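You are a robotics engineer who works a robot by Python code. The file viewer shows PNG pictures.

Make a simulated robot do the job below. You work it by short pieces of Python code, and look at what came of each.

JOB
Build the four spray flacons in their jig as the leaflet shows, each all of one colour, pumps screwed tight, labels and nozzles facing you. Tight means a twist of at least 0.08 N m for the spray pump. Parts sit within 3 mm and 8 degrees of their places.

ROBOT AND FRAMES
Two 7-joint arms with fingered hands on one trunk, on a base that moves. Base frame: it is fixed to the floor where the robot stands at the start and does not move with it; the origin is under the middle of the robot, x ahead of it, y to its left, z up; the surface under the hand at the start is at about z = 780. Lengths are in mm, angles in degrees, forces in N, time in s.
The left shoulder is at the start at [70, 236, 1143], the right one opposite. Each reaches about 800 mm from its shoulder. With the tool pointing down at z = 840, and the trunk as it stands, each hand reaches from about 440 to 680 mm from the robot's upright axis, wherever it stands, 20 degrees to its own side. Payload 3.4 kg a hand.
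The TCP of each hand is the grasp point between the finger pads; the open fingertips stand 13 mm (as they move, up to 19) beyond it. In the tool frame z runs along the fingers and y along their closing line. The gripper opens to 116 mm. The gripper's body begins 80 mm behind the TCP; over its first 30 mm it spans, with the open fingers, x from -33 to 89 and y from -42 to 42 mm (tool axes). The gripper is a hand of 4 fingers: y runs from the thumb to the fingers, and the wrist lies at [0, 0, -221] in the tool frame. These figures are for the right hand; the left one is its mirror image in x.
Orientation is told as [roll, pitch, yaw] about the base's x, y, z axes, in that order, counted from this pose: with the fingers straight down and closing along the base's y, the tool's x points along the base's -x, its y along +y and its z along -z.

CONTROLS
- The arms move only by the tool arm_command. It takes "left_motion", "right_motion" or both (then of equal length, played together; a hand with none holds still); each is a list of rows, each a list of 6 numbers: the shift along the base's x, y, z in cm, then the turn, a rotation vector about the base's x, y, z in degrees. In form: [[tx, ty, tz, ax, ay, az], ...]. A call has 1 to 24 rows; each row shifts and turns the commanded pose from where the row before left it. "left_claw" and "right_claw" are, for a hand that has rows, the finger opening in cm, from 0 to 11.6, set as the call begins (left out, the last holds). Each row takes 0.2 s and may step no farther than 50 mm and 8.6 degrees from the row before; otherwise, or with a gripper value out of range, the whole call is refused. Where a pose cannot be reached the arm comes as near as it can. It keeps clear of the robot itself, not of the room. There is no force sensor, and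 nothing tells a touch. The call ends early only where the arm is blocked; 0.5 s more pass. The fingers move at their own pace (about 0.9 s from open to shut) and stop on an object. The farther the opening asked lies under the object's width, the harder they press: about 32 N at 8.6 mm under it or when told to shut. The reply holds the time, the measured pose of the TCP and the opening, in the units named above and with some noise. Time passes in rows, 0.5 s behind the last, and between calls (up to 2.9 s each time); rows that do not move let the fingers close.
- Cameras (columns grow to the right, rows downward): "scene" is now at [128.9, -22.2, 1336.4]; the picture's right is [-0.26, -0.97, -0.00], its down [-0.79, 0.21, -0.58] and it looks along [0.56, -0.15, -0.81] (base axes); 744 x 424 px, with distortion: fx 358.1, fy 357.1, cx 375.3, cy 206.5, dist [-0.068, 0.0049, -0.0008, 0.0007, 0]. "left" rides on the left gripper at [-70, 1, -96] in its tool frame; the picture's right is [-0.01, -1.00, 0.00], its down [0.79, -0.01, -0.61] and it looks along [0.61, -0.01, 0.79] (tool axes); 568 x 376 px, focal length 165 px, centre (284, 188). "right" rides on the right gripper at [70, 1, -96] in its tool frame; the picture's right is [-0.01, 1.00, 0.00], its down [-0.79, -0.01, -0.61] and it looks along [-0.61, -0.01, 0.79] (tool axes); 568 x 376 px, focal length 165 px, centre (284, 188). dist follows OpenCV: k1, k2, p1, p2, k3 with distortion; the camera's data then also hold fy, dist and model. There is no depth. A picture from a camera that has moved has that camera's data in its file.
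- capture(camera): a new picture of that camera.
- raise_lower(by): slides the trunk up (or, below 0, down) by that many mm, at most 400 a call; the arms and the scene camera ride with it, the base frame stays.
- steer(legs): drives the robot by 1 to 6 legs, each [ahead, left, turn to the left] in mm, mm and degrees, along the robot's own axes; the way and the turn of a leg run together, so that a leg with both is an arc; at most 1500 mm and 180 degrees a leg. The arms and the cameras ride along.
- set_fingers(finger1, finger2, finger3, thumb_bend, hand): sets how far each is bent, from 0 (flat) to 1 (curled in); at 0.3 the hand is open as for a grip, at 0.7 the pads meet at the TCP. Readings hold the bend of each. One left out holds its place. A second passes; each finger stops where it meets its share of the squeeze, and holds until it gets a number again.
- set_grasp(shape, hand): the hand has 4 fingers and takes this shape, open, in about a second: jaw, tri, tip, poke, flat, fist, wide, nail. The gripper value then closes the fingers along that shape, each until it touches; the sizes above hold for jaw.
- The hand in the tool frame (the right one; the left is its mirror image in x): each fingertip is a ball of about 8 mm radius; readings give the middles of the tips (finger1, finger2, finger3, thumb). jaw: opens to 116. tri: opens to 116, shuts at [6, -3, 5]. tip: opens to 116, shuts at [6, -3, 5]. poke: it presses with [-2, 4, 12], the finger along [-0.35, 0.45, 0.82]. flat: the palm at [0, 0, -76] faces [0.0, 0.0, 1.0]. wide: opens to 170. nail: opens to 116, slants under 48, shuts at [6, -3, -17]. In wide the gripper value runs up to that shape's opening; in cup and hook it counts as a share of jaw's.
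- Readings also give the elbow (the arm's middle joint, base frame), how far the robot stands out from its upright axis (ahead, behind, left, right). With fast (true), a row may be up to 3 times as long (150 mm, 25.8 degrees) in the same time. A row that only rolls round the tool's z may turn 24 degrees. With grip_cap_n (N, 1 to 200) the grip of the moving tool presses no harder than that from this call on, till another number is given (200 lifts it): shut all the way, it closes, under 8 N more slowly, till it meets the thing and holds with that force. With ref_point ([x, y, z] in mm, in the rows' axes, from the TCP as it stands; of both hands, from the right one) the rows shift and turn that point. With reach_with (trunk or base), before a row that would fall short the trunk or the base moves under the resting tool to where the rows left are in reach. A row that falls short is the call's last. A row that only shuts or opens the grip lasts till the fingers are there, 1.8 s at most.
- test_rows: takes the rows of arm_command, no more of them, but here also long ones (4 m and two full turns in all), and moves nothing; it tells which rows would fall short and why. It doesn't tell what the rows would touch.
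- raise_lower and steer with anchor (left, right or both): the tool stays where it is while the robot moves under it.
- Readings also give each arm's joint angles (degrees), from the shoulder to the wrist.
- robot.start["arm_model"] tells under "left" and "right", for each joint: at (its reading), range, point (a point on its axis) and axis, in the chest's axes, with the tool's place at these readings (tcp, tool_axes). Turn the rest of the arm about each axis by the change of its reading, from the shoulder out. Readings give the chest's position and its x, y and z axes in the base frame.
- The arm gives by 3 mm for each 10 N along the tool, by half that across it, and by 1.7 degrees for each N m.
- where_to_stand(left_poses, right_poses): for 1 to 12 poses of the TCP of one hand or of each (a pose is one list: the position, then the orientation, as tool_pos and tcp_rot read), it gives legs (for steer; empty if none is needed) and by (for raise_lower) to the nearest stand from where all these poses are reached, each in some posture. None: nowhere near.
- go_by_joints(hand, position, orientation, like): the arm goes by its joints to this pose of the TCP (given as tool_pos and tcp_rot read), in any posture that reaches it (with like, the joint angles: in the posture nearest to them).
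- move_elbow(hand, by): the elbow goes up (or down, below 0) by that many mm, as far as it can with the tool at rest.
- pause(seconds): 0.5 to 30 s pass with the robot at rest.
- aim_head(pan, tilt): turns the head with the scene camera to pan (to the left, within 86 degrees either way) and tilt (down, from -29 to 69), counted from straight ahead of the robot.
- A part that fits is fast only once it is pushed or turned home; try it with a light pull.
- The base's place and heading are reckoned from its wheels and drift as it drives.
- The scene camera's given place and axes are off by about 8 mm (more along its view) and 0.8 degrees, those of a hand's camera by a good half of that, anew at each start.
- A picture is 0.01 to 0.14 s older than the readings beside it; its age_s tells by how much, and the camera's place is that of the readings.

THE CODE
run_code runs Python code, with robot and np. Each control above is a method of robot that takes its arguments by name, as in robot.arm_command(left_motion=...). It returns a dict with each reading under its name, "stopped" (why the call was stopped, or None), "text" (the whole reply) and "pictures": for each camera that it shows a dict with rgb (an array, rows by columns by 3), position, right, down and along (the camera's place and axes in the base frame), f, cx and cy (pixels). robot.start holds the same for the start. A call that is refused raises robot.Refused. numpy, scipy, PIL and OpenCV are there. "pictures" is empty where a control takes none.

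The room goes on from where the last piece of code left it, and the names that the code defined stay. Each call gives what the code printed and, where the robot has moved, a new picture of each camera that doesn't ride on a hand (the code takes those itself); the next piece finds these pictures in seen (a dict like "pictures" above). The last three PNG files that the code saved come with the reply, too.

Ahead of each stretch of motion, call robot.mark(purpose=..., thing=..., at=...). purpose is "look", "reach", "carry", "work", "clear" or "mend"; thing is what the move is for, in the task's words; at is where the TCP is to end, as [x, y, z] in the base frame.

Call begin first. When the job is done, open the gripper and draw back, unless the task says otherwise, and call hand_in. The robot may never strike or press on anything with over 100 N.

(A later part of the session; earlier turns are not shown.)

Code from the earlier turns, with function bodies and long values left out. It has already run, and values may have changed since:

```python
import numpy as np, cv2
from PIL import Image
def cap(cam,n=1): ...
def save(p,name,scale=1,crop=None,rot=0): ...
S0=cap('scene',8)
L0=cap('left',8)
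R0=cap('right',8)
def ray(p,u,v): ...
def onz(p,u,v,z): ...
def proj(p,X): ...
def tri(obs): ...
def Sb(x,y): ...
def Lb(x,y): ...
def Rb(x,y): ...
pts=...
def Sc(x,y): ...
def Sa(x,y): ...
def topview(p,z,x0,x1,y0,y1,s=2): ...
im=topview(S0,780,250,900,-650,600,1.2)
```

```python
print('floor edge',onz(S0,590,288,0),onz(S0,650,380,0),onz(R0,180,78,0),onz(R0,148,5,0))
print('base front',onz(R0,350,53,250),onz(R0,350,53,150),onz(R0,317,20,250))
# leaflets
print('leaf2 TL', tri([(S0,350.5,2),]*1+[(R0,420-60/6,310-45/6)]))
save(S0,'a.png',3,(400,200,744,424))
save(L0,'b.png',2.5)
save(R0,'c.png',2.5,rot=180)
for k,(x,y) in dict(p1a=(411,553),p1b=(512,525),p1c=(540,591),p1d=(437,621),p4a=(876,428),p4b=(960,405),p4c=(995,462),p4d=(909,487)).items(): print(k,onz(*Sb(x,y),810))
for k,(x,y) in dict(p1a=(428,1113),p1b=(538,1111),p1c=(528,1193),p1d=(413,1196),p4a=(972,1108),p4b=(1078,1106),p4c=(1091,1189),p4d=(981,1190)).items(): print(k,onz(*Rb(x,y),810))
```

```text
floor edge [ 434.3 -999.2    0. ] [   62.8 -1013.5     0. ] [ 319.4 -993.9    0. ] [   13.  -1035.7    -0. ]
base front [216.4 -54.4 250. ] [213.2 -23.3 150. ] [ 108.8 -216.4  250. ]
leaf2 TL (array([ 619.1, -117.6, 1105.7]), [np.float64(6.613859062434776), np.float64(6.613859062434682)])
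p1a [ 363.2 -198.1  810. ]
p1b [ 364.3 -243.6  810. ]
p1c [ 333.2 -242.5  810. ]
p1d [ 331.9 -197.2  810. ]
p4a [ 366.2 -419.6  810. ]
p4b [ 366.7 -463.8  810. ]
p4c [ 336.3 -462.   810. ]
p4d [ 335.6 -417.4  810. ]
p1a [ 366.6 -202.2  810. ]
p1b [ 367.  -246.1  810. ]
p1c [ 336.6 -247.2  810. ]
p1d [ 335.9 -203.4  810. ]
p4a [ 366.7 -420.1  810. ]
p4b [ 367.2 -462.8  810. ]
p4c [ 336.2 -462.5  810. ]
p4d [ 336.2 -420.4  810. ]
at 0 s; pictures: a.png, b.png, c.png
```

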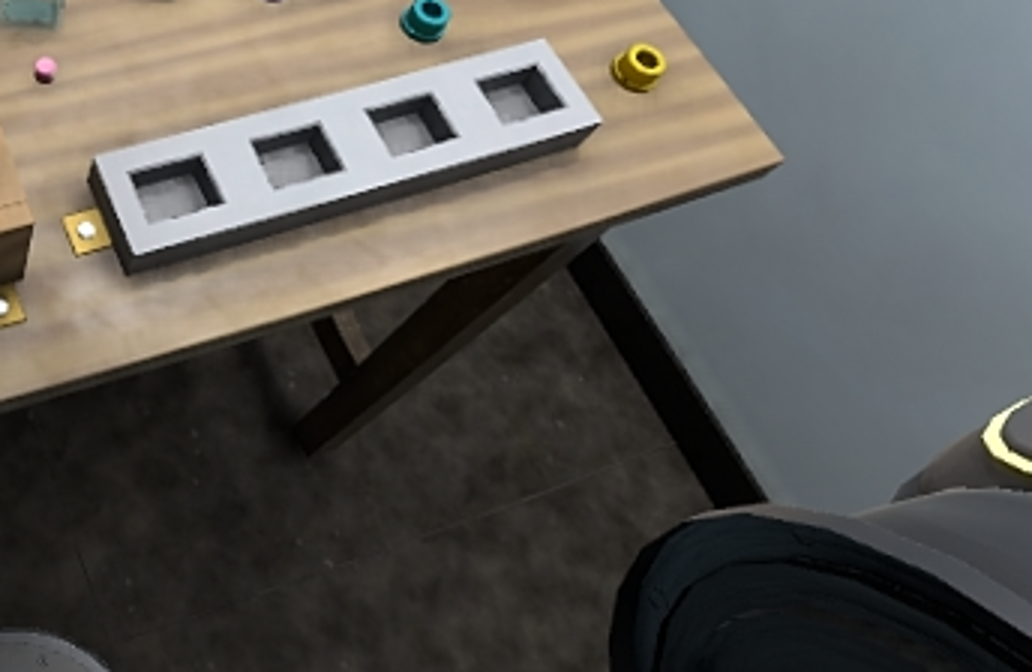

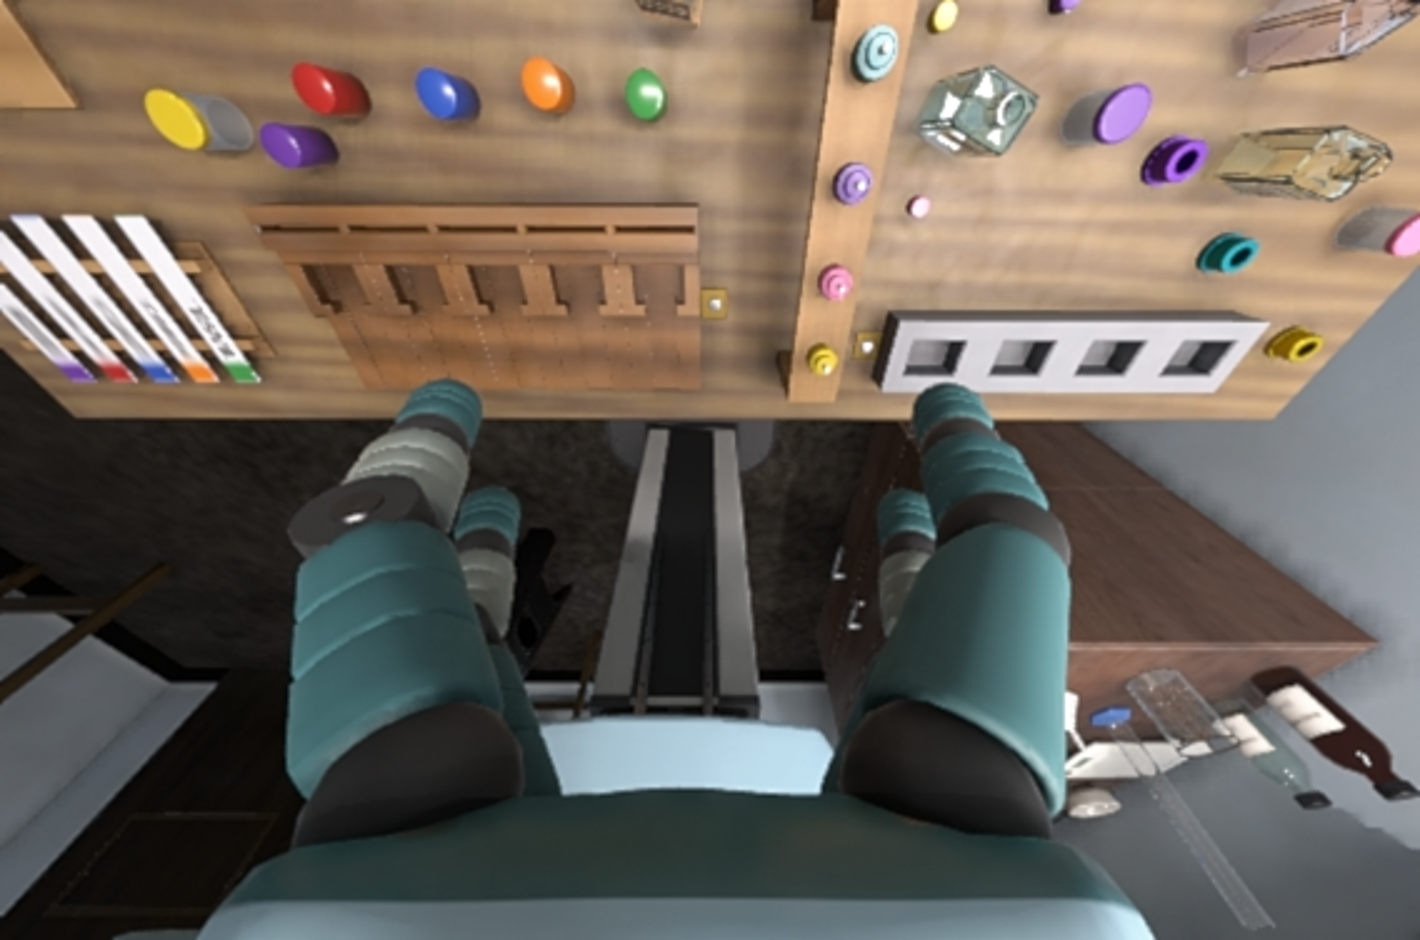

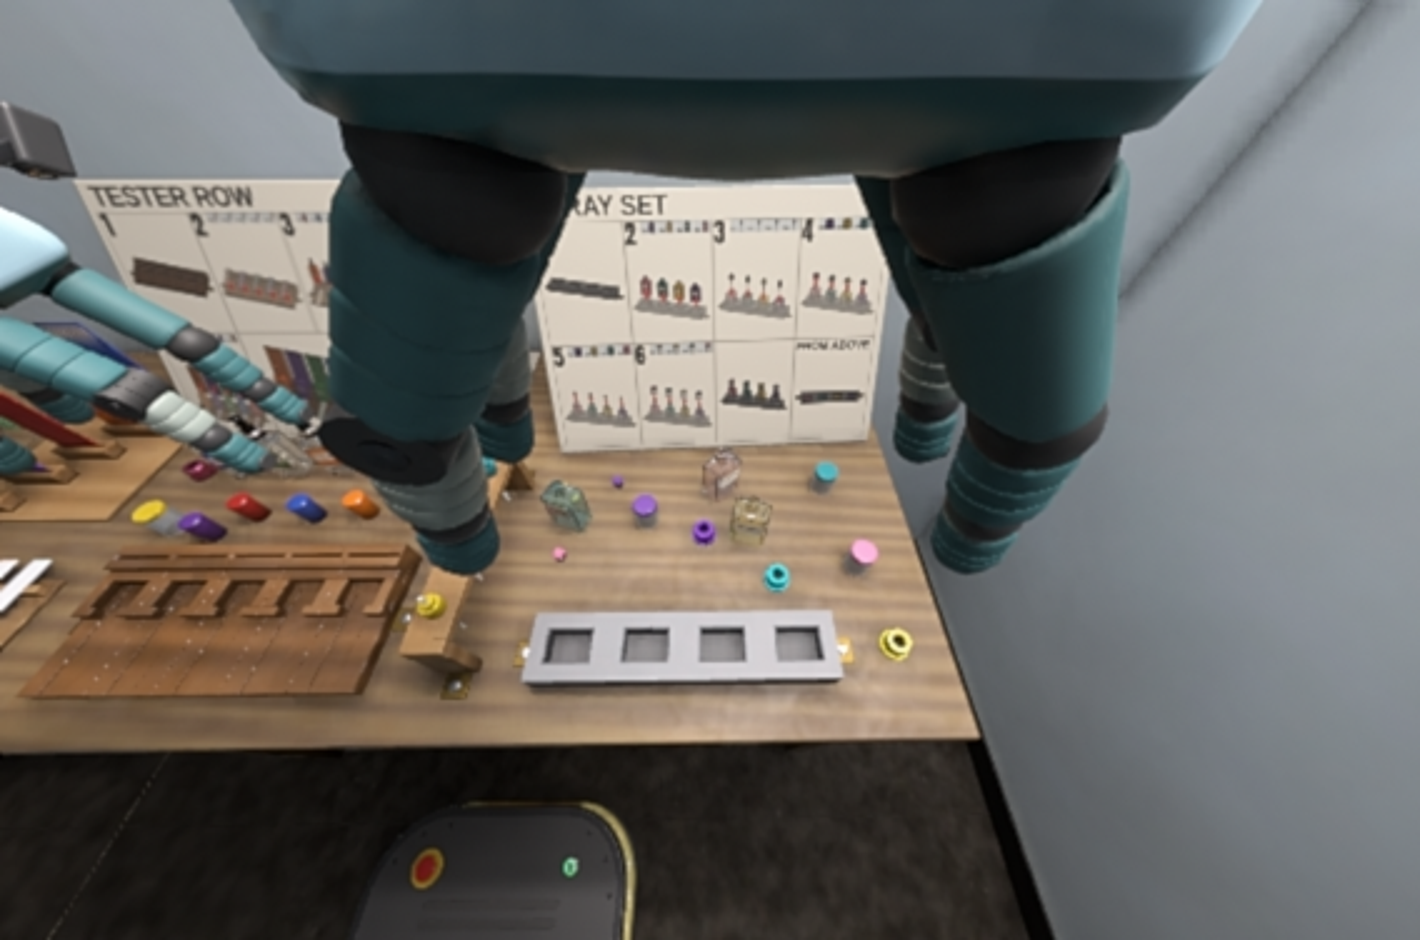

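```python
from scipy.spatial.transform import Rotation as Rot
from scipy.optimize import least_squares
R00=np.diag([-1.,1,-1])
def rpy2R(rpy): return Rot.from_euler('xyz',rpy,degrees=True).as_matrix()@R00
def R2rpy(R): return Rot.from_matrix(R@R00.T).as_euler('xyz',degrees=True)
AM=robot.start['arm_model']
def fk(h,q,chest=(0,0,1143),head=0,full=False):
    m=AM[h];R=np.eye(3);t=np.zeros(3);pts=[]
    for i in range(7):
        a=np.array(m['axis'][i]);p=np.array(m['point'][i]);pts.append(R@p+t)
        Ri=Rot.from_rotvec(a/np.linalg.norm(a)*np.radians(q[i]-m['at'][i])).as_matrix()
        t=R@(p-Ri@p)+t;R=R@Ri
    C=Rot.from_euler('z',head,degrees=True).as_matrix()
    P=C@(R@np.array(m['tcp'])+t)+chest;O=C@R@np.array(m['tool_axes']).T
    if full: return P,O,[C@x+chest for x in pts]
    return P,O
def ik(h,P,O,q0,chest,head=0,w=0.02):
    rg=np.array(AM[h]['range'])
    def f(q):
        p,o=fk(h,q,chest,head)
        return np.r_[p-P,Rot.from_matrix(o@O.T).as_rotvec()*300,w*(q-q0)]
    s=least_squares(f,np.clip(q0,rg[:,0]+2.1,rg[:,1]-2.1),bounds=(rg[:,0]+2,rg[:,1]-2))
    return s.x,np.linalg.norm(s.fun[:6])
print(robot.where_to_stand(left_poses=[[770,445,850,0,0,0],[770,445,1000,0,0,0]])['text'])
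print(robot.where_to_stand(left_poses=[[573,317,795,0,0,0],[494,289,805,0,0,0],[351,-441,850,0,0,-90],[351,-441,930,0,0,-90],[351,-369,900,0,0,0],[351,-225,890,0,0,0]],
  right_poses=[[351,-441,880,0,0,0],[351,-225,880,0,0,0],[351,-225,960,0,0,0],[521,-112,865,0,0,0],[369,-112,865,0,0,0],[555,-501,805,0,0,0],[356,-540,795,0,0,0]])['text'])
print(robot.where_to_stand(right_poses=[[351,-441,880,0,0,0],[351,-225,880,0,0,0],[351,-225,960,0,0,0],[521,-112,865,0,0,0],[369,-112,865,0,0,0],[555,-501,805,0,0,0],[356,-540,795,0,0,0],[590,-50,790,0,0,0]])['text'])
def rows_to(P0,O0,P1,O1,n=None):
    d=(np.array(P1)-P0);rv=Rot.from_matrix(O1@O0.T).as_rotvec(degrees=True)
    if n is None: n=int(max(1,np.ceil(np.linalg.norm(d)/49),np.ceil(np.linalg.norm(rv)/8.5)))
    return [list(np.r_[d/10/n,rv/n]) for _ in range(n)]
P0=np.array(robot.start['right_tool_pos']);O0=rpy2R(robot.start['right_tcp_rot'])
for T in ([351,-225,850],[351,-441,850],[369,-112,865],[356,-540,795],[590,-50,790]):
    print(T,robot.test_rows(right_motion=rows_to(P0,O0,T,R00))['text'])
```

```text
legs: [[300.0, 0.0, 0.0]]
by: 0.0
legs: None
by: None
legs: [[0.0, -75.0, 0.0], [0.0, 0.0, 30.0]]
by: -200.0
[351, -225, 850] every row is in reach
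right fingertips at the last pose, as now bent (base frame): [[331.0, -158.0, 846.0], [369.0, -158.0, 847.0], [369.0, -290.0, 847.0], [331.0, -290.0, 847.0]]
[351, -441, 850] every row is in reach
right fingertips at the last pose, as now bent (base frame): [[331.0, -374.0, 846.0], [369.0, -374.0, 846.0], [369.0, -506.0, 847.0], [331.0, -506.0, 846.0]]
[369, -112, 865] right hand would fall short: row 8 (row 8: the arm would meet the other arm; short by 33.0 mm and 0.0 degrees; the last pose is in reach with the trunk moved by -100.0 mm; with reach_with the robot looks for a place from which the rows are in reach)
right fingertips at the last pose, as now bent (base frame): [[349.0, -45.0, 861.0], [387.0, -45.0, 861.0], [387.0, -177.0, 862.0], [349.0, -177.0, 861.0]]
[356, -540, 795] every row is in reach
right fingertips at the last pose, as now bent (base frame): [[336.0, -473.0, 791.0], [374.0, -473.0, 791.0], [375.0, -605.0, 791.0], [337.0, -605.0, 791.0]]
[590, -50, 790] right hand would fall short: row 8, 9, 10, 11 (row 8: joint 1, 2 at its end (1 is at the shoulder); short by 38.0 mm and 0.0 degrees; another posture of the arm reaches the last pose; with reach_with the robot looks for a place from which the rows are in reach)
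right fingertips at the last pose, as now bent (base frame): [[571.0, 17.0, 786.0], [609.0, 17.0, 786.0], [609.0, -115.0, 786.0], [571.0, -115.0, 786.0]]
at 0 s; pictures: scene
```

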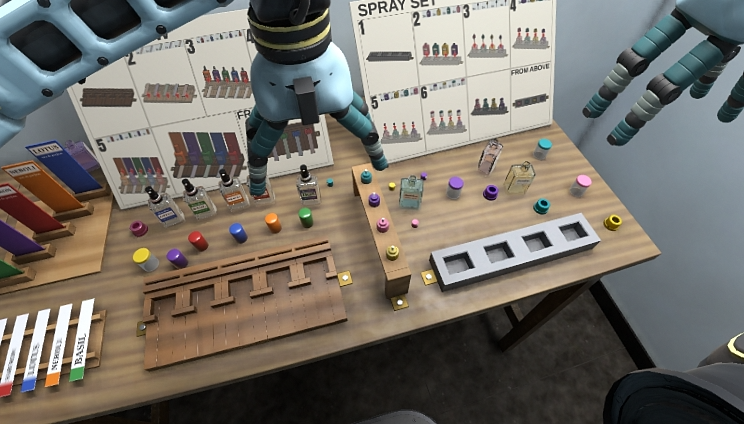

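```python
def Y(yaw,pitch=0,roll=0): return rpy2R([roll,pitch,yaw])
def best_post(h,P,O,chest,head=0,n=12,seed=0):
    rg=np.array(AM[h]['range']);mid=rg.mean(1);half=(rg[:,1]-rg[:,0])/2
    rs=np.random.RandomState(seed);out=[]
    for k in range(n):
        q0=mid+half*rs.uniform(-.7,.7,7)
        def f(q):
            p,o=fk(h,q,chest,head)
            z=((q-mid)/half)
            return np.r_[p-P,(o[:,2]-O[:,2])*300,1.0*z[:6]**4,(q[6])*0.001]
        s=least_squares(f,q0,bounds=(rg[:,0],rg[:,1]),max_nfev=60)
        if np.linalg.norm(s.fun[:6])<1.5:
            p,o,pts=fk(h,s.x,chest,head,True)
            out.append((min((half-abs(s.x-mid))[:6]),s.x,pts[3],R2rpy(o)[2]))
    out.sort(key=lambda t:-t[0]);return out
import time;t=time.time()
for chest in ([0,0,1143],[0,-150,1143],[30,-200,1143]):
  print('chest',chest)
  for T in ([351,-225,850],[351,-441,850],[351,-441,930],[521,-112,865],[369,-112,960],[590,-50,790]):
    o=best_post('right',np.array(T),R00,np.array(chest),n=3)
    print(' R',T,[(round(a[0]),a[1].round(),a[2].round(),round(a[3])) for a in o[:1]])
  for T in ([573,317,795],[351,-441,850],[351,-369,900]):
    o=best_post('left',np.array(T),R00,np.array(chest),n=3)
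    print(' L',T,[(round(a[0]),a[1].round(),a[2].round(),round(a[3])) for a in o[:1]])
print(time.time()-t)
```

```text
chest [0, 0, 1143]
 R [351, -225, 850] [(13, array([  79.,   69.,  -94.,  131., -102.,   82.,   -2.]), array([ 190., -479., 1119.]), 155)]
 R [351, -441, 850] [(29, array([  6., 106., -29., 115., -84.,  62.,  -0.]), array([  86., -501., 1210.]), 109)]
 R [351, -441, 930] [(27, array([ 20., 111., -31., 117., -76.,  74.,  -0.]), array([  62., -495., 1230.]), 107)]
 R [521, -112, 865] [(35, array([  90.,   28., -100.,   82.,  -89.,   80.,    0.]), array([ 322., -337., 1138.]), 144)]
 R [369, -112, 960] [(21, array([ 110.,   43., -103.,  123.,  -77.,   83.,   -1.]), array([ 276., -401., 1211.]), 169)]
 R [590, -50, 790] [(21, array([ 77.,  -2., -93.,  33., -95.,  78.,   8.]), array([ 333., -198., 1080.]), 118)]
 L [573, 317, 795] [(39, array([ 77.,  41., -92.,  61., -94.,  76.,   4.]), array([ 288.,  394., 1091.]), 73)]
 L [351, -441, 850] []
 L [351, -369, 900] []
chest [0, -150, 1143]
 R [351, -225, 850] [(23, array([  89.,   35., -103.,  121.,  -98.,   79.,   -1.]), array([ 307., -520., 1134.]), 178)]
 R [351, -441, 850] [(14, array([-36., 119.,  14., 130., -87.,  56.,   1.]), array([ 170., -621., 1238.]), 140)]
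 R [351, -441, 930] [(12, array([-19., 115.,  14., 132., -76.,  70.,  -2.]), array([ 133., -630., 1249.]), 138)]
 R [521, -112, 865] [(23, array([ 88.,  -0., -98.,  58., -88.,  82.,   3.]), array([ 340., -354., 1128.]), 146)]
 R [369, -112, 960] [(34, array([ 109.,   11., -101.,  102.,  -73.,   79.,    0.]), array([ 327., -410., 1230.]), 177)]
 R [590, -50, 790] []
 L [573, 317, 795] [(32, array([ 75.,  41., -88.,  34., -90.,  77.,   1.]), array([ 285.,  247., 1087.]), 100)]
 L [351, -441, 850] []
 L [351, -369, 900] []
chest [30, -200, 1143]
 R [351, -225, 850] [(23, array([  91.,   24., -105.,  121.,  -97.,   77.,   -1.]), array([ 358., -522., 1141.]), -172)]
 R [351, -441, 850] [(6, array([  73.,   76.,  -89.,  138., -104.,   83.,   -4.]), array([ 186., -693., 1117.]), 156)]
 R [351, -441, 930] [(4, array([-25., 118.,  24., 140., -76.,  68.,  -4.]), array([ 181., -670., 1258.]), 153)]
 R [521, -112, 865] [(16, array([ 87.,  -7., -97.,  57., -89.,  83.,   6.]), array([ 364., -371., 1125.]), 148)]
 R [369, -112, 960] [(24, array([109.,   1., -99.,  98., -72.,  79.,   2.]), array([ 358., -413., 1229.]), -179)]
 R [590, -50, 790] []
 L [573, 317, 795] [(35, array([ 73.,  49., -84.,  37., -91.,  77.,   1.]), array([ 291.,  225., 1087.]), 104)]
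 L [351, -441, 850] []
 L [351, -369, 900] [(7, array([ 92., -16., -96.,  80., -86.,  84.,   8.]), array([ 352.,  -66., 1151.]), 3)]
11.043588876724243
at 0 s; pictures: none, as the robot has not moved
```

```python
rs=np.random.RandomState(0);N=3000000
m=AM['left'];rg=np.array(m['range'])
Q=rs.uniform(rg[:4,0],rg[:4,1],(N,4))
W=np.tile(np.array(m['point'][5]),(N,1));E=np.tile(np.array(m['point'][3]),(N,1));F=np.tile(-np.array(m['axis'][4]),(N,1))
for i in (3,2,1,0):
    a=np.array(m['axis'][i]);p=np.array(m['point'][i]);r=Rot.from_rotvec(np.outer(np.radians(Q[:,i]-m['at'][i]),a/np.linalg.norm(a)))
    W=r.apply(W-p)+p;E=r.apply(E-p)+p;F=r.apply(F)
j6=np.degrees(np.arccos(np.clip(-F[:,2],-1,1)))
mg=np.minimum(np.minimum(Q-rg[:4,0],rg[:4,1]-Q).min(1),115-j6)
mg=np.minimum(mg,(Q[:,3]-20))
G=np.full((45,65,25),-10.)
ix=np.floor((W-[-100,-400,-300])/20).astype(int)
ok=((ix>=0)&(ix<G.shape)).all(1)&(E[:,1]>130)
np.maximum.at(G,tuple(ix[ok].T),mg[ok])
def marg(h,T,b,zc=1143):
    c,s=np.cos(np.radians(b[2])),np.sin(np.radians(b[2]))
    d=np.array(T[:2])-b[:2];x=c*d[0]+s*d[1];y=-s*d[0]+c*d[1]
    if h=='right': y=-y
    i=np.floor((np.array([x,y,T[2]+221-zc])-[-100,-400,-300])/20).astype(int)
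    if (i<0).any() or (i>=G.shape).any(): return -10
    if x<270 and abs(y)<200: return -10
    return G[tuple(i)]
PK={'pink':(351,-225),'teal':(351,-297),'yel':(351,-369),'pur':(351,-441)}
jobs={'collar pink':('pink',(573,317,792)),'cap yel':('yel',(494,289,805)),'act teal':('teal',(590,-50,788)),
'pump teal':('teal',(521,-112,865)),'pump pur':('pur',(470,-112,865)),'pump pink':('pink',(419,-112,865)),'pump yel':('yel',(369,-112,865)),
'act yel':('yel',(549,-167,788)),'act pur':('pur',(557,-236,788)),'act pink':('pink',(453,-186,788)),
'col pur':('pur',(481,-350,792)),'col teal':('teal',(425,-429,792)),'col yel':('yel',(356,-540,792)),
'cap pur':('pur',(503,-282,805)),'cap teal':('teal',(555,-501,805)),'cap pink':('pink',(445,-523,805))}
def ev(b,zc):
    o={}
    for k,(c,T) in jobs.items():
        o[k]=[min(marg(h,T,b,zc),marg(h,(*PK[c],870),b,zc),marg(h,(*PK[c],940),b,zc)) for h in('left','right')]
    o['purb']=[min(marg('left',(351,-441,850),b,zc),marg('left',(351,-441,920),b,zc)),-10]
    return o
res=[]
for bx in range(-40,81,20):
  for by in range(-300,-79,20):
    for hd in range(-30,6,5):
      for zc in (1143,):
        b=np.array([bx,by,hd]);o=ev(b,zc)
        res.append((min(max(v) for v in o.values()),min(max(v) for k,v in o.items() if k!='purb'),bx,by,hd,zc))
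res.sort(reverse=True);print(*res[:8],sep='\n')
print({k:np.round(v) for k,v in ev(np.array(res[0][2:5]),1143).items()})
res.sort(key=lambda r:-r[1]);print(*res[:8],sep='\n')
print({k:np.round(v) for k,v in ev(np.array(res[0][2:5]),1143).items()})
```

```text
(np.float64(10.48308431577145), np.float64(10.48308431577145), -20, -220, -15, 1143)
(np.float64(10.086026472735966), np.float64(10.086026472735966), 0, -240, -15, 1143)
(np.float64(9.79151782686966), np.float64(9.79151782686966), -20, -200, -15, 1143)
(np.float64(9.474560405959902), np.float64(9.474560405959902), 20, -240, -10, 1143)
(np.float64(9.000942394941484), np.float64(9.105317512092093), 0, -200, -15, 1143)
(np.float64(8.529991177037541), np.float64(8.529991177037541), 0, -220, -15, 1143)
(np.float64(8.2463069052736), np.float64(8.2463069052736), 60, -240, -10, 1143)
(np.float64(8.2463069052736), np.float64(8.2463069052736), 60, -260, -5, 1143)
{'collar pink': array([ 18., -10.]), 'cap yel': array([ 26., -10.]), 'act teal': array([ 32., -10.]), 'pump teal': array([ 32., -10.]), 'pump pur': array([ 16., -10.]), 'pump pink': array([ 21., -10.]), 'pump yel': array([ 15., -10.]), 'act yel': array([ 26., -10.]), 'act pur': array([ 16., -10.]), 'act pink': array([ 21., -10.]), 'col pur': array([16., 28.]), 'col teal': array([12., 34.]), 'col yel': array([-10.,  33.]), 'cap pur': array([16., 12.]), 'cap teal': array([-10.,  10.]), 'cap pink': array([-10.,  15.]), 'purb': array([ 16., -10.])}
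(np.float64(-10.0), np.float64(11.532118042059567), 40, -140, -15, 1143)
(np.float64(-10.0), np.float64(11.532118042059567), 40, -160, -10, 1143)
(np.float64(-10.0), np.float64(11.532118042059567), 20, -180, -5, 1143)
(np.float64(-10.0), np.float64(11.339311529042927), 60, -120, -20, 1143)
(np.float64(-10.0), np.float64(11.339311529042927), 60, -160, -15, 1143)
(np.float64(-10.0), np.float64(10.916849393812772), 20, -200, -5, 1143)
(np.float64(10.48308431577145), np.float64(10.48308431577145), -20, -220, -15, 1143)
(np.float64(10.086026472735966), np.float64(10.086026472735966), 0, -240, -15, 1143)
{'collar pink': array([ 30., -10.]), 'cap yel': array([ 12., -10.]), 'act teal': array([ 28., -10.]), 'pump teal': array([28.,  6.]), 'pump pur': array([-10.,  13.]), 'pump pink': array([17., 16.]), 'pump yel': array([12., 14.]), 'act yel': array([12., 10.]), 'act pur': array([-10.,  15.]), 'act pink': array([30., 26.]), 'col pur': array([-10.,  18.]), 'col teal': array([-10.,  20.]), 'col yel': array([-10.,  14.]), 'cap pur': array([-10.,  18.]), 'cap teal': array([-10.,  20.]), 'cap pink': array([-10.,  27.]), 'purb': array([-10., -10.])}
at 0 s; pictures: none, as the robot has not moved
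```

```python
def zoom(p,X,half=25,sc=10,rot=False,draw=None,grid=False,gain=1):
    c=proj(p,X)[0] if len(X)==3 else np.array(X,float)
    u0,v0=int(round(c[0]))-half,int(round(c[1]))-half
    M=np.array([[sc,0,(-u0+.5)*sc-.5],[0,sc,(-v0+.5)*sc-.5]],float)
    im=cv2.warpAffine(np.asarray(p['rgb']).astype(np.float32)*gain,M,(2*half*sc,2*half*sc),flags=cv2.INTER_CUBIC)
    im=np.ascontiguousarray(np.clip(im,0,255).astype(np.uint8))
    for L in (draw or []):
        col=(255,0,0)
        if isinstance(L,tuple): L,col=L
        uv=proj(p,L);uv=(uv-[u0,v0]+.5)*sc-.5
        if len(uv)==1: cv2.circle(im,tuple(int(round(x)) for x in uv[0]),2,col,-1)
        else: cv2.polylines(im,[np.round(uv*16).astype(np.int32)],False,col,1,cv2.LINE_AA,4)
    st=5 if half<=30 else (10 if half<=80 else 20)
    for u in range(u0,u0+2*half):
        if u%st==0:
            x=int((u-u0+.5)*sc);cv2.line(im,(x,0),(x,im.shape[0] if grid else 8),(255,255,0),1);cv2.putText(im,str(u),(x-12,20),0,.38,(255,255,0),1)
    for v in range(v0,v0+2*half):
        if v%st==0:
            y=int((v-v0+.5)*sc);cv2.line(im,(0,y),(im.shape[1] if grid else 8,y),(255,255,0),1);cv2.putText(im,str(v),(10,y+4),0,.38,(255,255,0),1)
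    return im
def out(name,ims,cols=3):
    h=max(i.shape[0] for i in ims);w=max(i.shape[1] for i in ims)
    cols=min(cols,len(ims));rows=-(-len(ims)//cols);o=np.zeros((rows*h,cols*w,3),np.uint8)
    for k,i in enumerate(ims): o[k//cols*h:k//cols*h+i.shape[0],k%cols*w:k%cols*w+i.shape[1]]=i
    Image.fromarray(o).save(name)
def circ(x,y,z,r,n=48):
    t=np.linspace(0,2*np.pi,n+1);return np.stack([x+r*np.cos(t),y+r*np.sin(t),np.full(n+1,z)],1)
def rect(x,y,z,d,w,yaw):
    c,s=np.cos(np.radians(yaw)),np.sin(np.radians(yaw))
    P=np.array([[-1,-1],[-1,1],[1,1],[1,-1],[-1,-1]])*[d/2,w/2]
    return np.stack([x+c*P[:,0]-s*P[:,1],y+s*P[:,0]+c*P[:,1],np.full(5,z)],1)
B={'teal':(498,-187),'yel':(477,-398),'pink':(545,-370)}
out('a.png',[zoom(p,(*B[k],822),25,10) for k in B for p in (S0,R0,L0)])
```

```text
at 0 s; pictures: a.png
```

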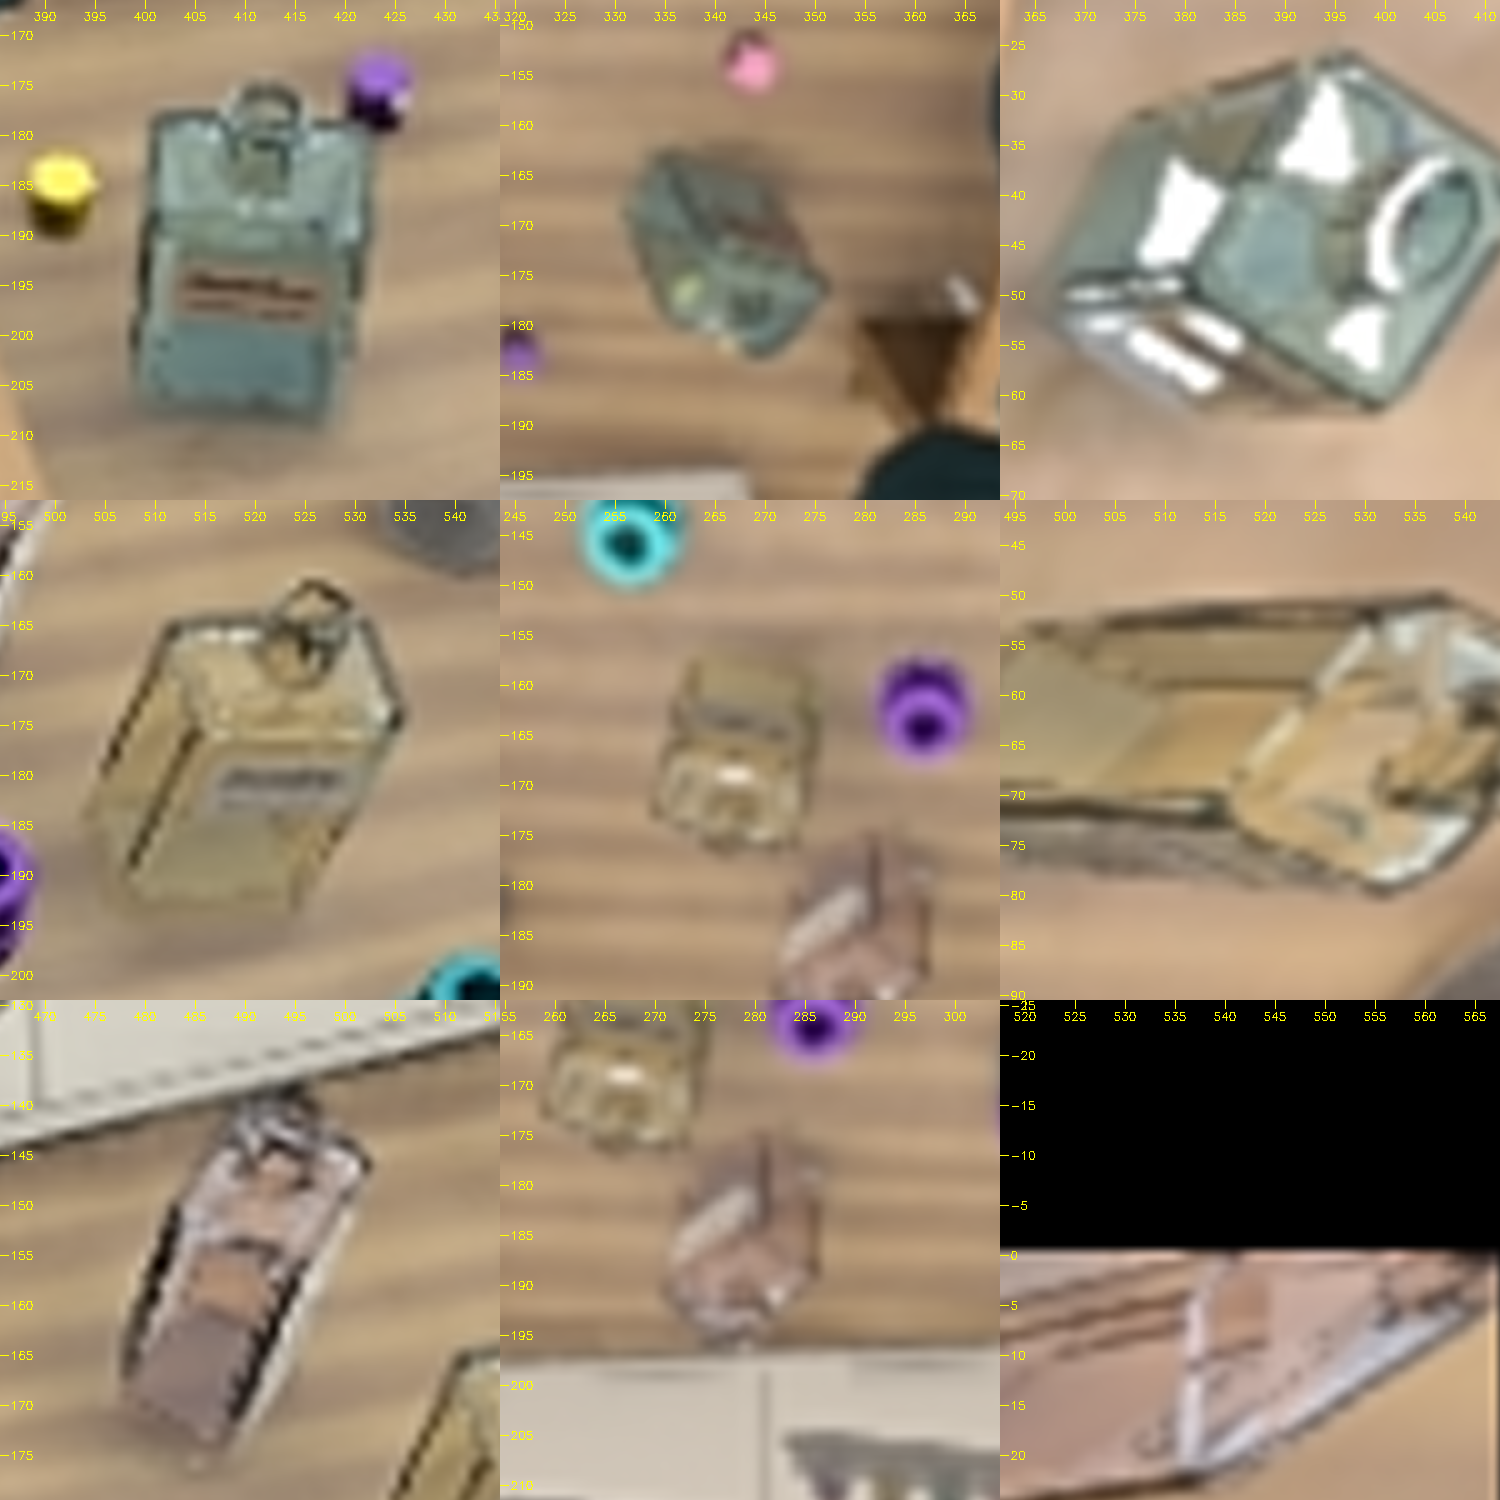

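```python
for o in ([(S0,400,178),(L0,396,25.5),(R0,345,183.5)],[(S0,422.5,179),(L0,415,39),(R0,335.5,178.5)],[(S0,421,190),(L0,399.5,61),(R0,340,171)],[(S0,399.5,189),(L0,380.5,49),(R0,351.5,176.5)]):
    print(tri(o))
def box(x,y,yaw,z0=780,H=66,D=29,Wd=42,zn=80):
    a=rect(x,y,z0,D,Wd,yaw);b=rect(x,y,z0+H,D,Wd,yaw)
    return [a,b]+[np.array([a[i],b[i]]) for i in range(4)]+[circ(x,y,z0+zn,7)]
B={'teal':(499,-189,-28),'yel':(477,-400,-15),'pink':(545,-373,52)}
out('a.png',[zoom(p,(*B[k][:2],822),25,10,draw=box(*B[k])) for k in B for p in (S0,R0,L0)])
```

```text
(array([ 521.3, -180.2,  837.6]), [np.float64(7.116801190805083), np.float64(4.917829789403013), np.float64(4.370721909410646)])
(array([ 505.9, -213.1,  839.3]), [np.float64(3.1546460611284766), np.float64(1.545906264052259), np.float64(2.025680002579378)])
(array([ 483.2, -203.6,  837.2]), [np.float64(4.316682196143018), np.float64(2.3321809761662595), np.float64(2.8512768389527086)])
(array([ 496.8, -169.2,  838.9]), [np.float64(4.816781693186141), np.float64(3.5286431045792988), np.float64(3.3586398561614548)])
at 0 s; pictures: a.png
```

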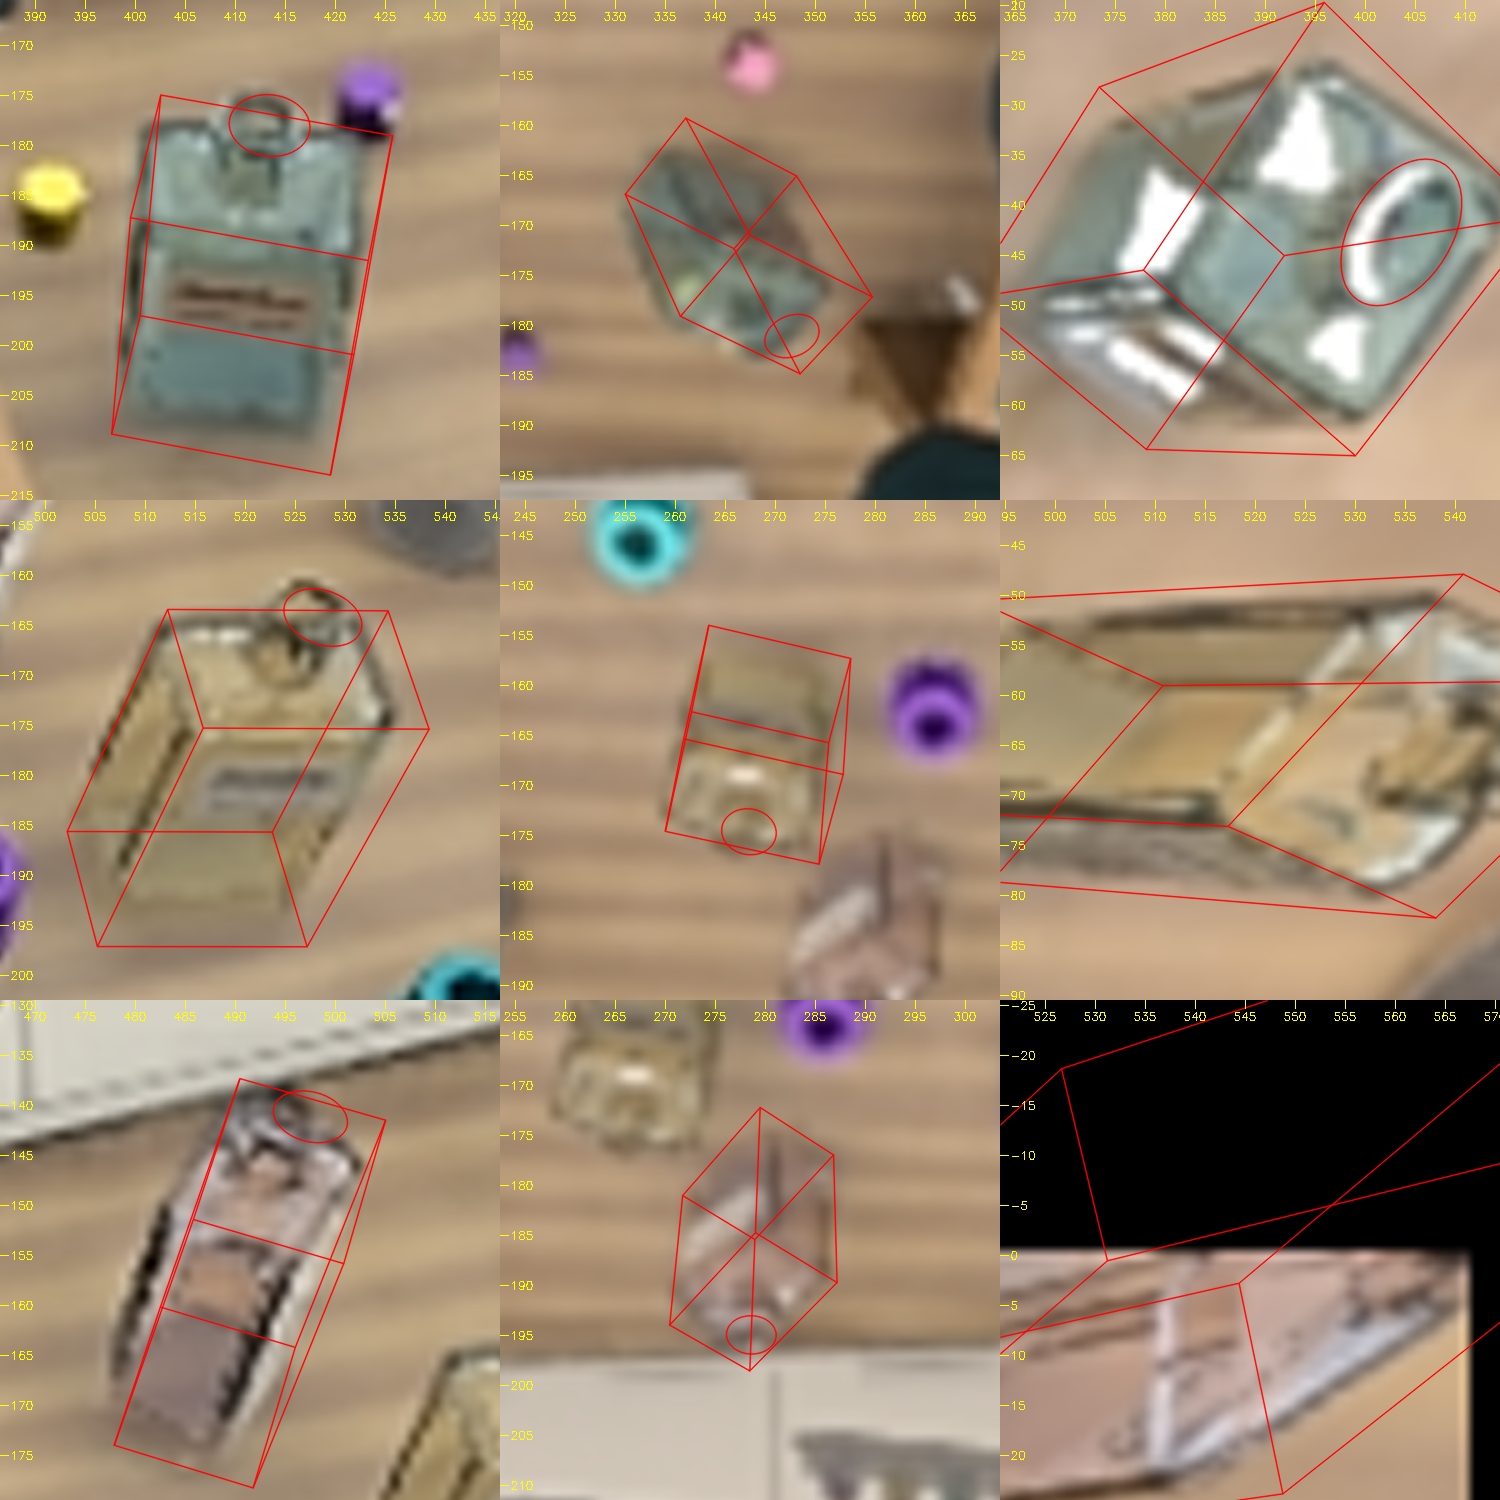

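```python
from scipy.spatial.transform import Slerp
ST=dict(robot.start);LOG=[]
CMD={h:[np.array(ST[h+'_tool_pos'],float),rpy2R(ST[h+'_tcp_rot'])] for h in('left','right')}
def meas(h): return np.array(ST[h+'_tool_pos'],float),rpy2R(ST[h+'_tcp_rot'])
def upd(r):
    for k,v in r.items():
        if k!='pictures': ST[k]=v
    LOG.append({k:v for k,v in r.items() if k not in('pictures','text')})
    if r.get('stopped'): print('STOPPED:',r['stopped'])
def status(h):
    P,O=meas(h)
    print(h,'pos',P,'rot',np.array(ST[h+'_tcp_rot']),'w',ST[h+'_width'],'| meas-cmd',P-CMD[h][0],np.round(Rot.from_matrix(O@CMD[h][1].T).as_rotvec(degrees=True),2).tolist(),'\n   q',np.array(ST[h+'_joint angles']),'elbow',np.array(ST[h+'_elbow']),'chest',np.array(ST['chest position']),'t',ST['clock'])
def dense(h,wps,rnd=25):
    # wps: list of (P,O); corners are rounded
    P=[CMD[h][0]]+[np.array(w[0],float) for w in wps];O=[CMD[h][1]]
    for w in wps: O.append(O[-1] if w[1] is None else w[1])
    pts=[];rots=[]
    for i in range(len(P)-1):
        rv=Rot.from_matrix(O[i+1]@O[i].T).as_rotvec()
        L=max(np.linalg.norm(P[i+1]-P[i]),np.degrees(np.linalg.norm(rv))*50/8.6)
        n=max(2,int(L*2))
        for t in np.arange(n)/n:
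            pts.append(P[i]+t*(P[i+1]-P[i]));rots.append(Rot.from_rotvec(rv*t).as_matrix()@O[i])
    pts.append(P[-1]);rots.append(O[-1]);pts=np.array(pts)
    if len(P)>2 and rnd>0:
        k=int(min(rnd*2,len(pts)//2-1));e=np.vstack([2*pts[0]-pts[k:0:-1],pts,2*pts[-1]-pts[-2:-k-2:-1]])
        pts=np.stack([np.convolve(e[:,j],np.ones(2*k+1)/(2*k+1),'valid') for j in range(3)],1)
    return pts,Rot.from_matrix(np.array(rots))
def plan(h,wps,v=45,w=8.3,n=None,rnd=25):
    pts,rots=dense(h,wps,rnd)
    dl=np.linalg.norm(np.diff(pts,axis=0),axis=1)/v;da=np.degrees((rots[1:]*rots[:-1].inv()).magnitude())/w
    s=np.r_[0,np.cumsum(np.maximum(np.maximum(dl,da),1e-9))];T=s[-1]
    def prof(n):
        a=np.ones(n)
        if n>=3: a[0]=.6;a[-1]=.4
        if n>=6: a[-2]=.75
        return a
    m=1
    while prof(m).sum()<T: m+=1
    if n is not None: m=max(m,n)
    a=prof(m);ss=np.r_[0,np.cumsum(a)]/a.sum()*T;ss[-1]=T
    Pn=np.stack([np.interp(ss,s,pts[:,j]) for j in range(3)],1);Rn=Slerp(s,rots)(np.clip(ss,0,T))
    return [list(map(float,np.r_[(Pn[i+1]-Pn[i])/10,(Rn[i+1]*Rn[i].inv()).as_rotvec(degrees=True)])) for i in range(m)]
def play(rows,claw={},test=True,**kw):
    n=len(next(iter(rows.values())))
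    nc=-(-n//24);sz=-(-n//nc)
    for i in range(0,n,sz):
        a={h+'_motion':r[i:i+sz] for h,r in rows.items()}
        if test:
            t=robot.test_rows(**a)['text']
            if 'short' in t: print(t);raise RuntimeError('not in reach')
        for h,c in claw.items():
            if c is not None and i==0: a[h+'_claw']=c/10
        r=robot.arm_command(**a,**kw);upd(r)
        for h,rr in rows.items():
            for x in rr[i:i+sz]:
                CMD[h][0]=CMD[h][0]+np.array(x[:3])*10;CMD[h][1]=Rot.from_rotvec(x[3:],degrees=True).as_matrix()@CMD[h][1]
        if r.get('stopped') or 'short' in r['text']: print(r['text']);raise RuntimeError('stopped')
    return r
def go(h,wps,claw=None,v=45,w=8.3,n=None,rnd=25,**kw):
    r=play({h:plan(h,wps,v,w,n,rnd)},{h:claw},**kw);status(h);return r
def go2(wl,wr,cl=None,cr=None,v=45,**kw):
    n=max(len(plan('left',wl,v)),len(plan('right',wr,v)))
    r=play({'left':plan('left',wl,v,n=n),'right':plan('right',wr,v,n=n)},{'left':cl,'right':cr},**kw);status('left');status('right');return r
PICS={}
def shot(cam,name,n=4):
    p=cap(cam,n);p.pop('all');p['cam']=cam;p['base']=np.array(ST['robot x, y, heading'])
    if cam!='scene': p['tool']=meas(cam);p['cmd']=(CMD[cam][0].copy(),CMD[cam][1].copy());p['tips']=np.array(ST[cam+'_fingertips'])
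    PICS[name]=p;return p
for nm,p,c in(('S0',S0,'scene'),('L0',L0,'left'),('R0',R0,'right')):
    p.pop('all',None);p['cam']=c;p['base']=np.array(ST['robot x, y, heading']);PICS[nm]=p
    if c!='scene': p['tool']=meas(c);p['cmd']=meas(c);p['tips']=np.array(ST[c+'_fingertips'])
robot.mark(purpose='reach',thing='teal bottle',at=[499,-189,900])
r=go2([([420,300,1060],Y(90))],[([499,-189,905],Y(64))],cl=None,cr=56)
print(r['text']);print(r['pictures'].keys())
R1=shot('right','R1');L1=shot('left','L1');S1=shot('scene','S1')
save(R1,'a.png',2.5);save(L1,'b.png',2.5)
```

```text
left pos [ 419.7  301.3 1059. ] rot [-0.1 -0.1 89.9] w 115.7 | meas-cmd [-0.3  1.3 -1. ] [0.1, -0.1, -0.1] 
   q [107.   68.5 -84.4 110.  -76.6 107.6  43.8] elbow [ 188.1  479.5 1183.2] chest [   3.3    0.8 1142.8] t 3.4
right pos [ 499. -187.  906.] rot [ 0.  -0.2 63.7] w 56.0 | meas-cmd [0. 2. 1.] [0.18, -0.09, -0.3] 
   q [-58.1 146.6  44.6  96.1 -63.7  63.3  71.9] elbow [ 286.2 -372.3 1253.6] chest [   3.3    0.8 1142.8] t 3.4
clock: 3.4
left_tool_pos: [419.7, 301.3, 1059.0]
left_tcp_rot: [-0.1, -0.1, 89.9]
left_width: 115.7
left_shape: jaw
left_bend: [0.3, 0.3, 0.3, 0.3]
left_fingertips: [[-19.1, 65.5, 5.1], [19.3, 66.3, 4.9], [19.1, -66.6, 5.1], [-18.8, -66.1, 6.0]]
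left_joint angles: [107.0, 68.5, -84.4, 110.0, -76.6, 107.6, 43.8]
left_elbow: [188.1, 479.5, 1183.2]
right_tool_pos: [499.0, -187.0, 906.0]
right_tcp_rot: [0.0, -0.2, 63.7]
right_width: 56.0
right_shape: jaw
right_bend: [0.51, 0.51, 0.51, 0.5]
right_fingertips: [[18.6, 35.8, 4.2], [-18.8, 36.3, 3.6], [-19.7, -35.7, 3.5], [18.7, -35.7, 3.9]]
right_joint angles: [-58.1, 146.6, 44.6, 96.1, -63.7, 63.3, 71.9]
right_elbow: [286.2, -372.3, 1253.6]
left joints allow a turn about the tool's z of: [210.0, -130.0]
right joints allow a turn about the tool's z of: [100.0, -240.0]
trunk travel left (down, up): [-650.0, 290.0]
robot x, y, heading: [-0.2, -1.0, 0.1]
stands out: [571.0, 263.0, 547.0, 446.0]
chest position: [3.3, 0.8, 1142.8]
chest axes: [[1.0, 0.0, -0.0027], [0.0, 1.0, -0.0004], [0.0027, 0.0004, 1.0]]
head pan, tilt: [-14.9, 54.4]
dict_keys([])
at 3 s; pictures: scene, a.png, b.png
```

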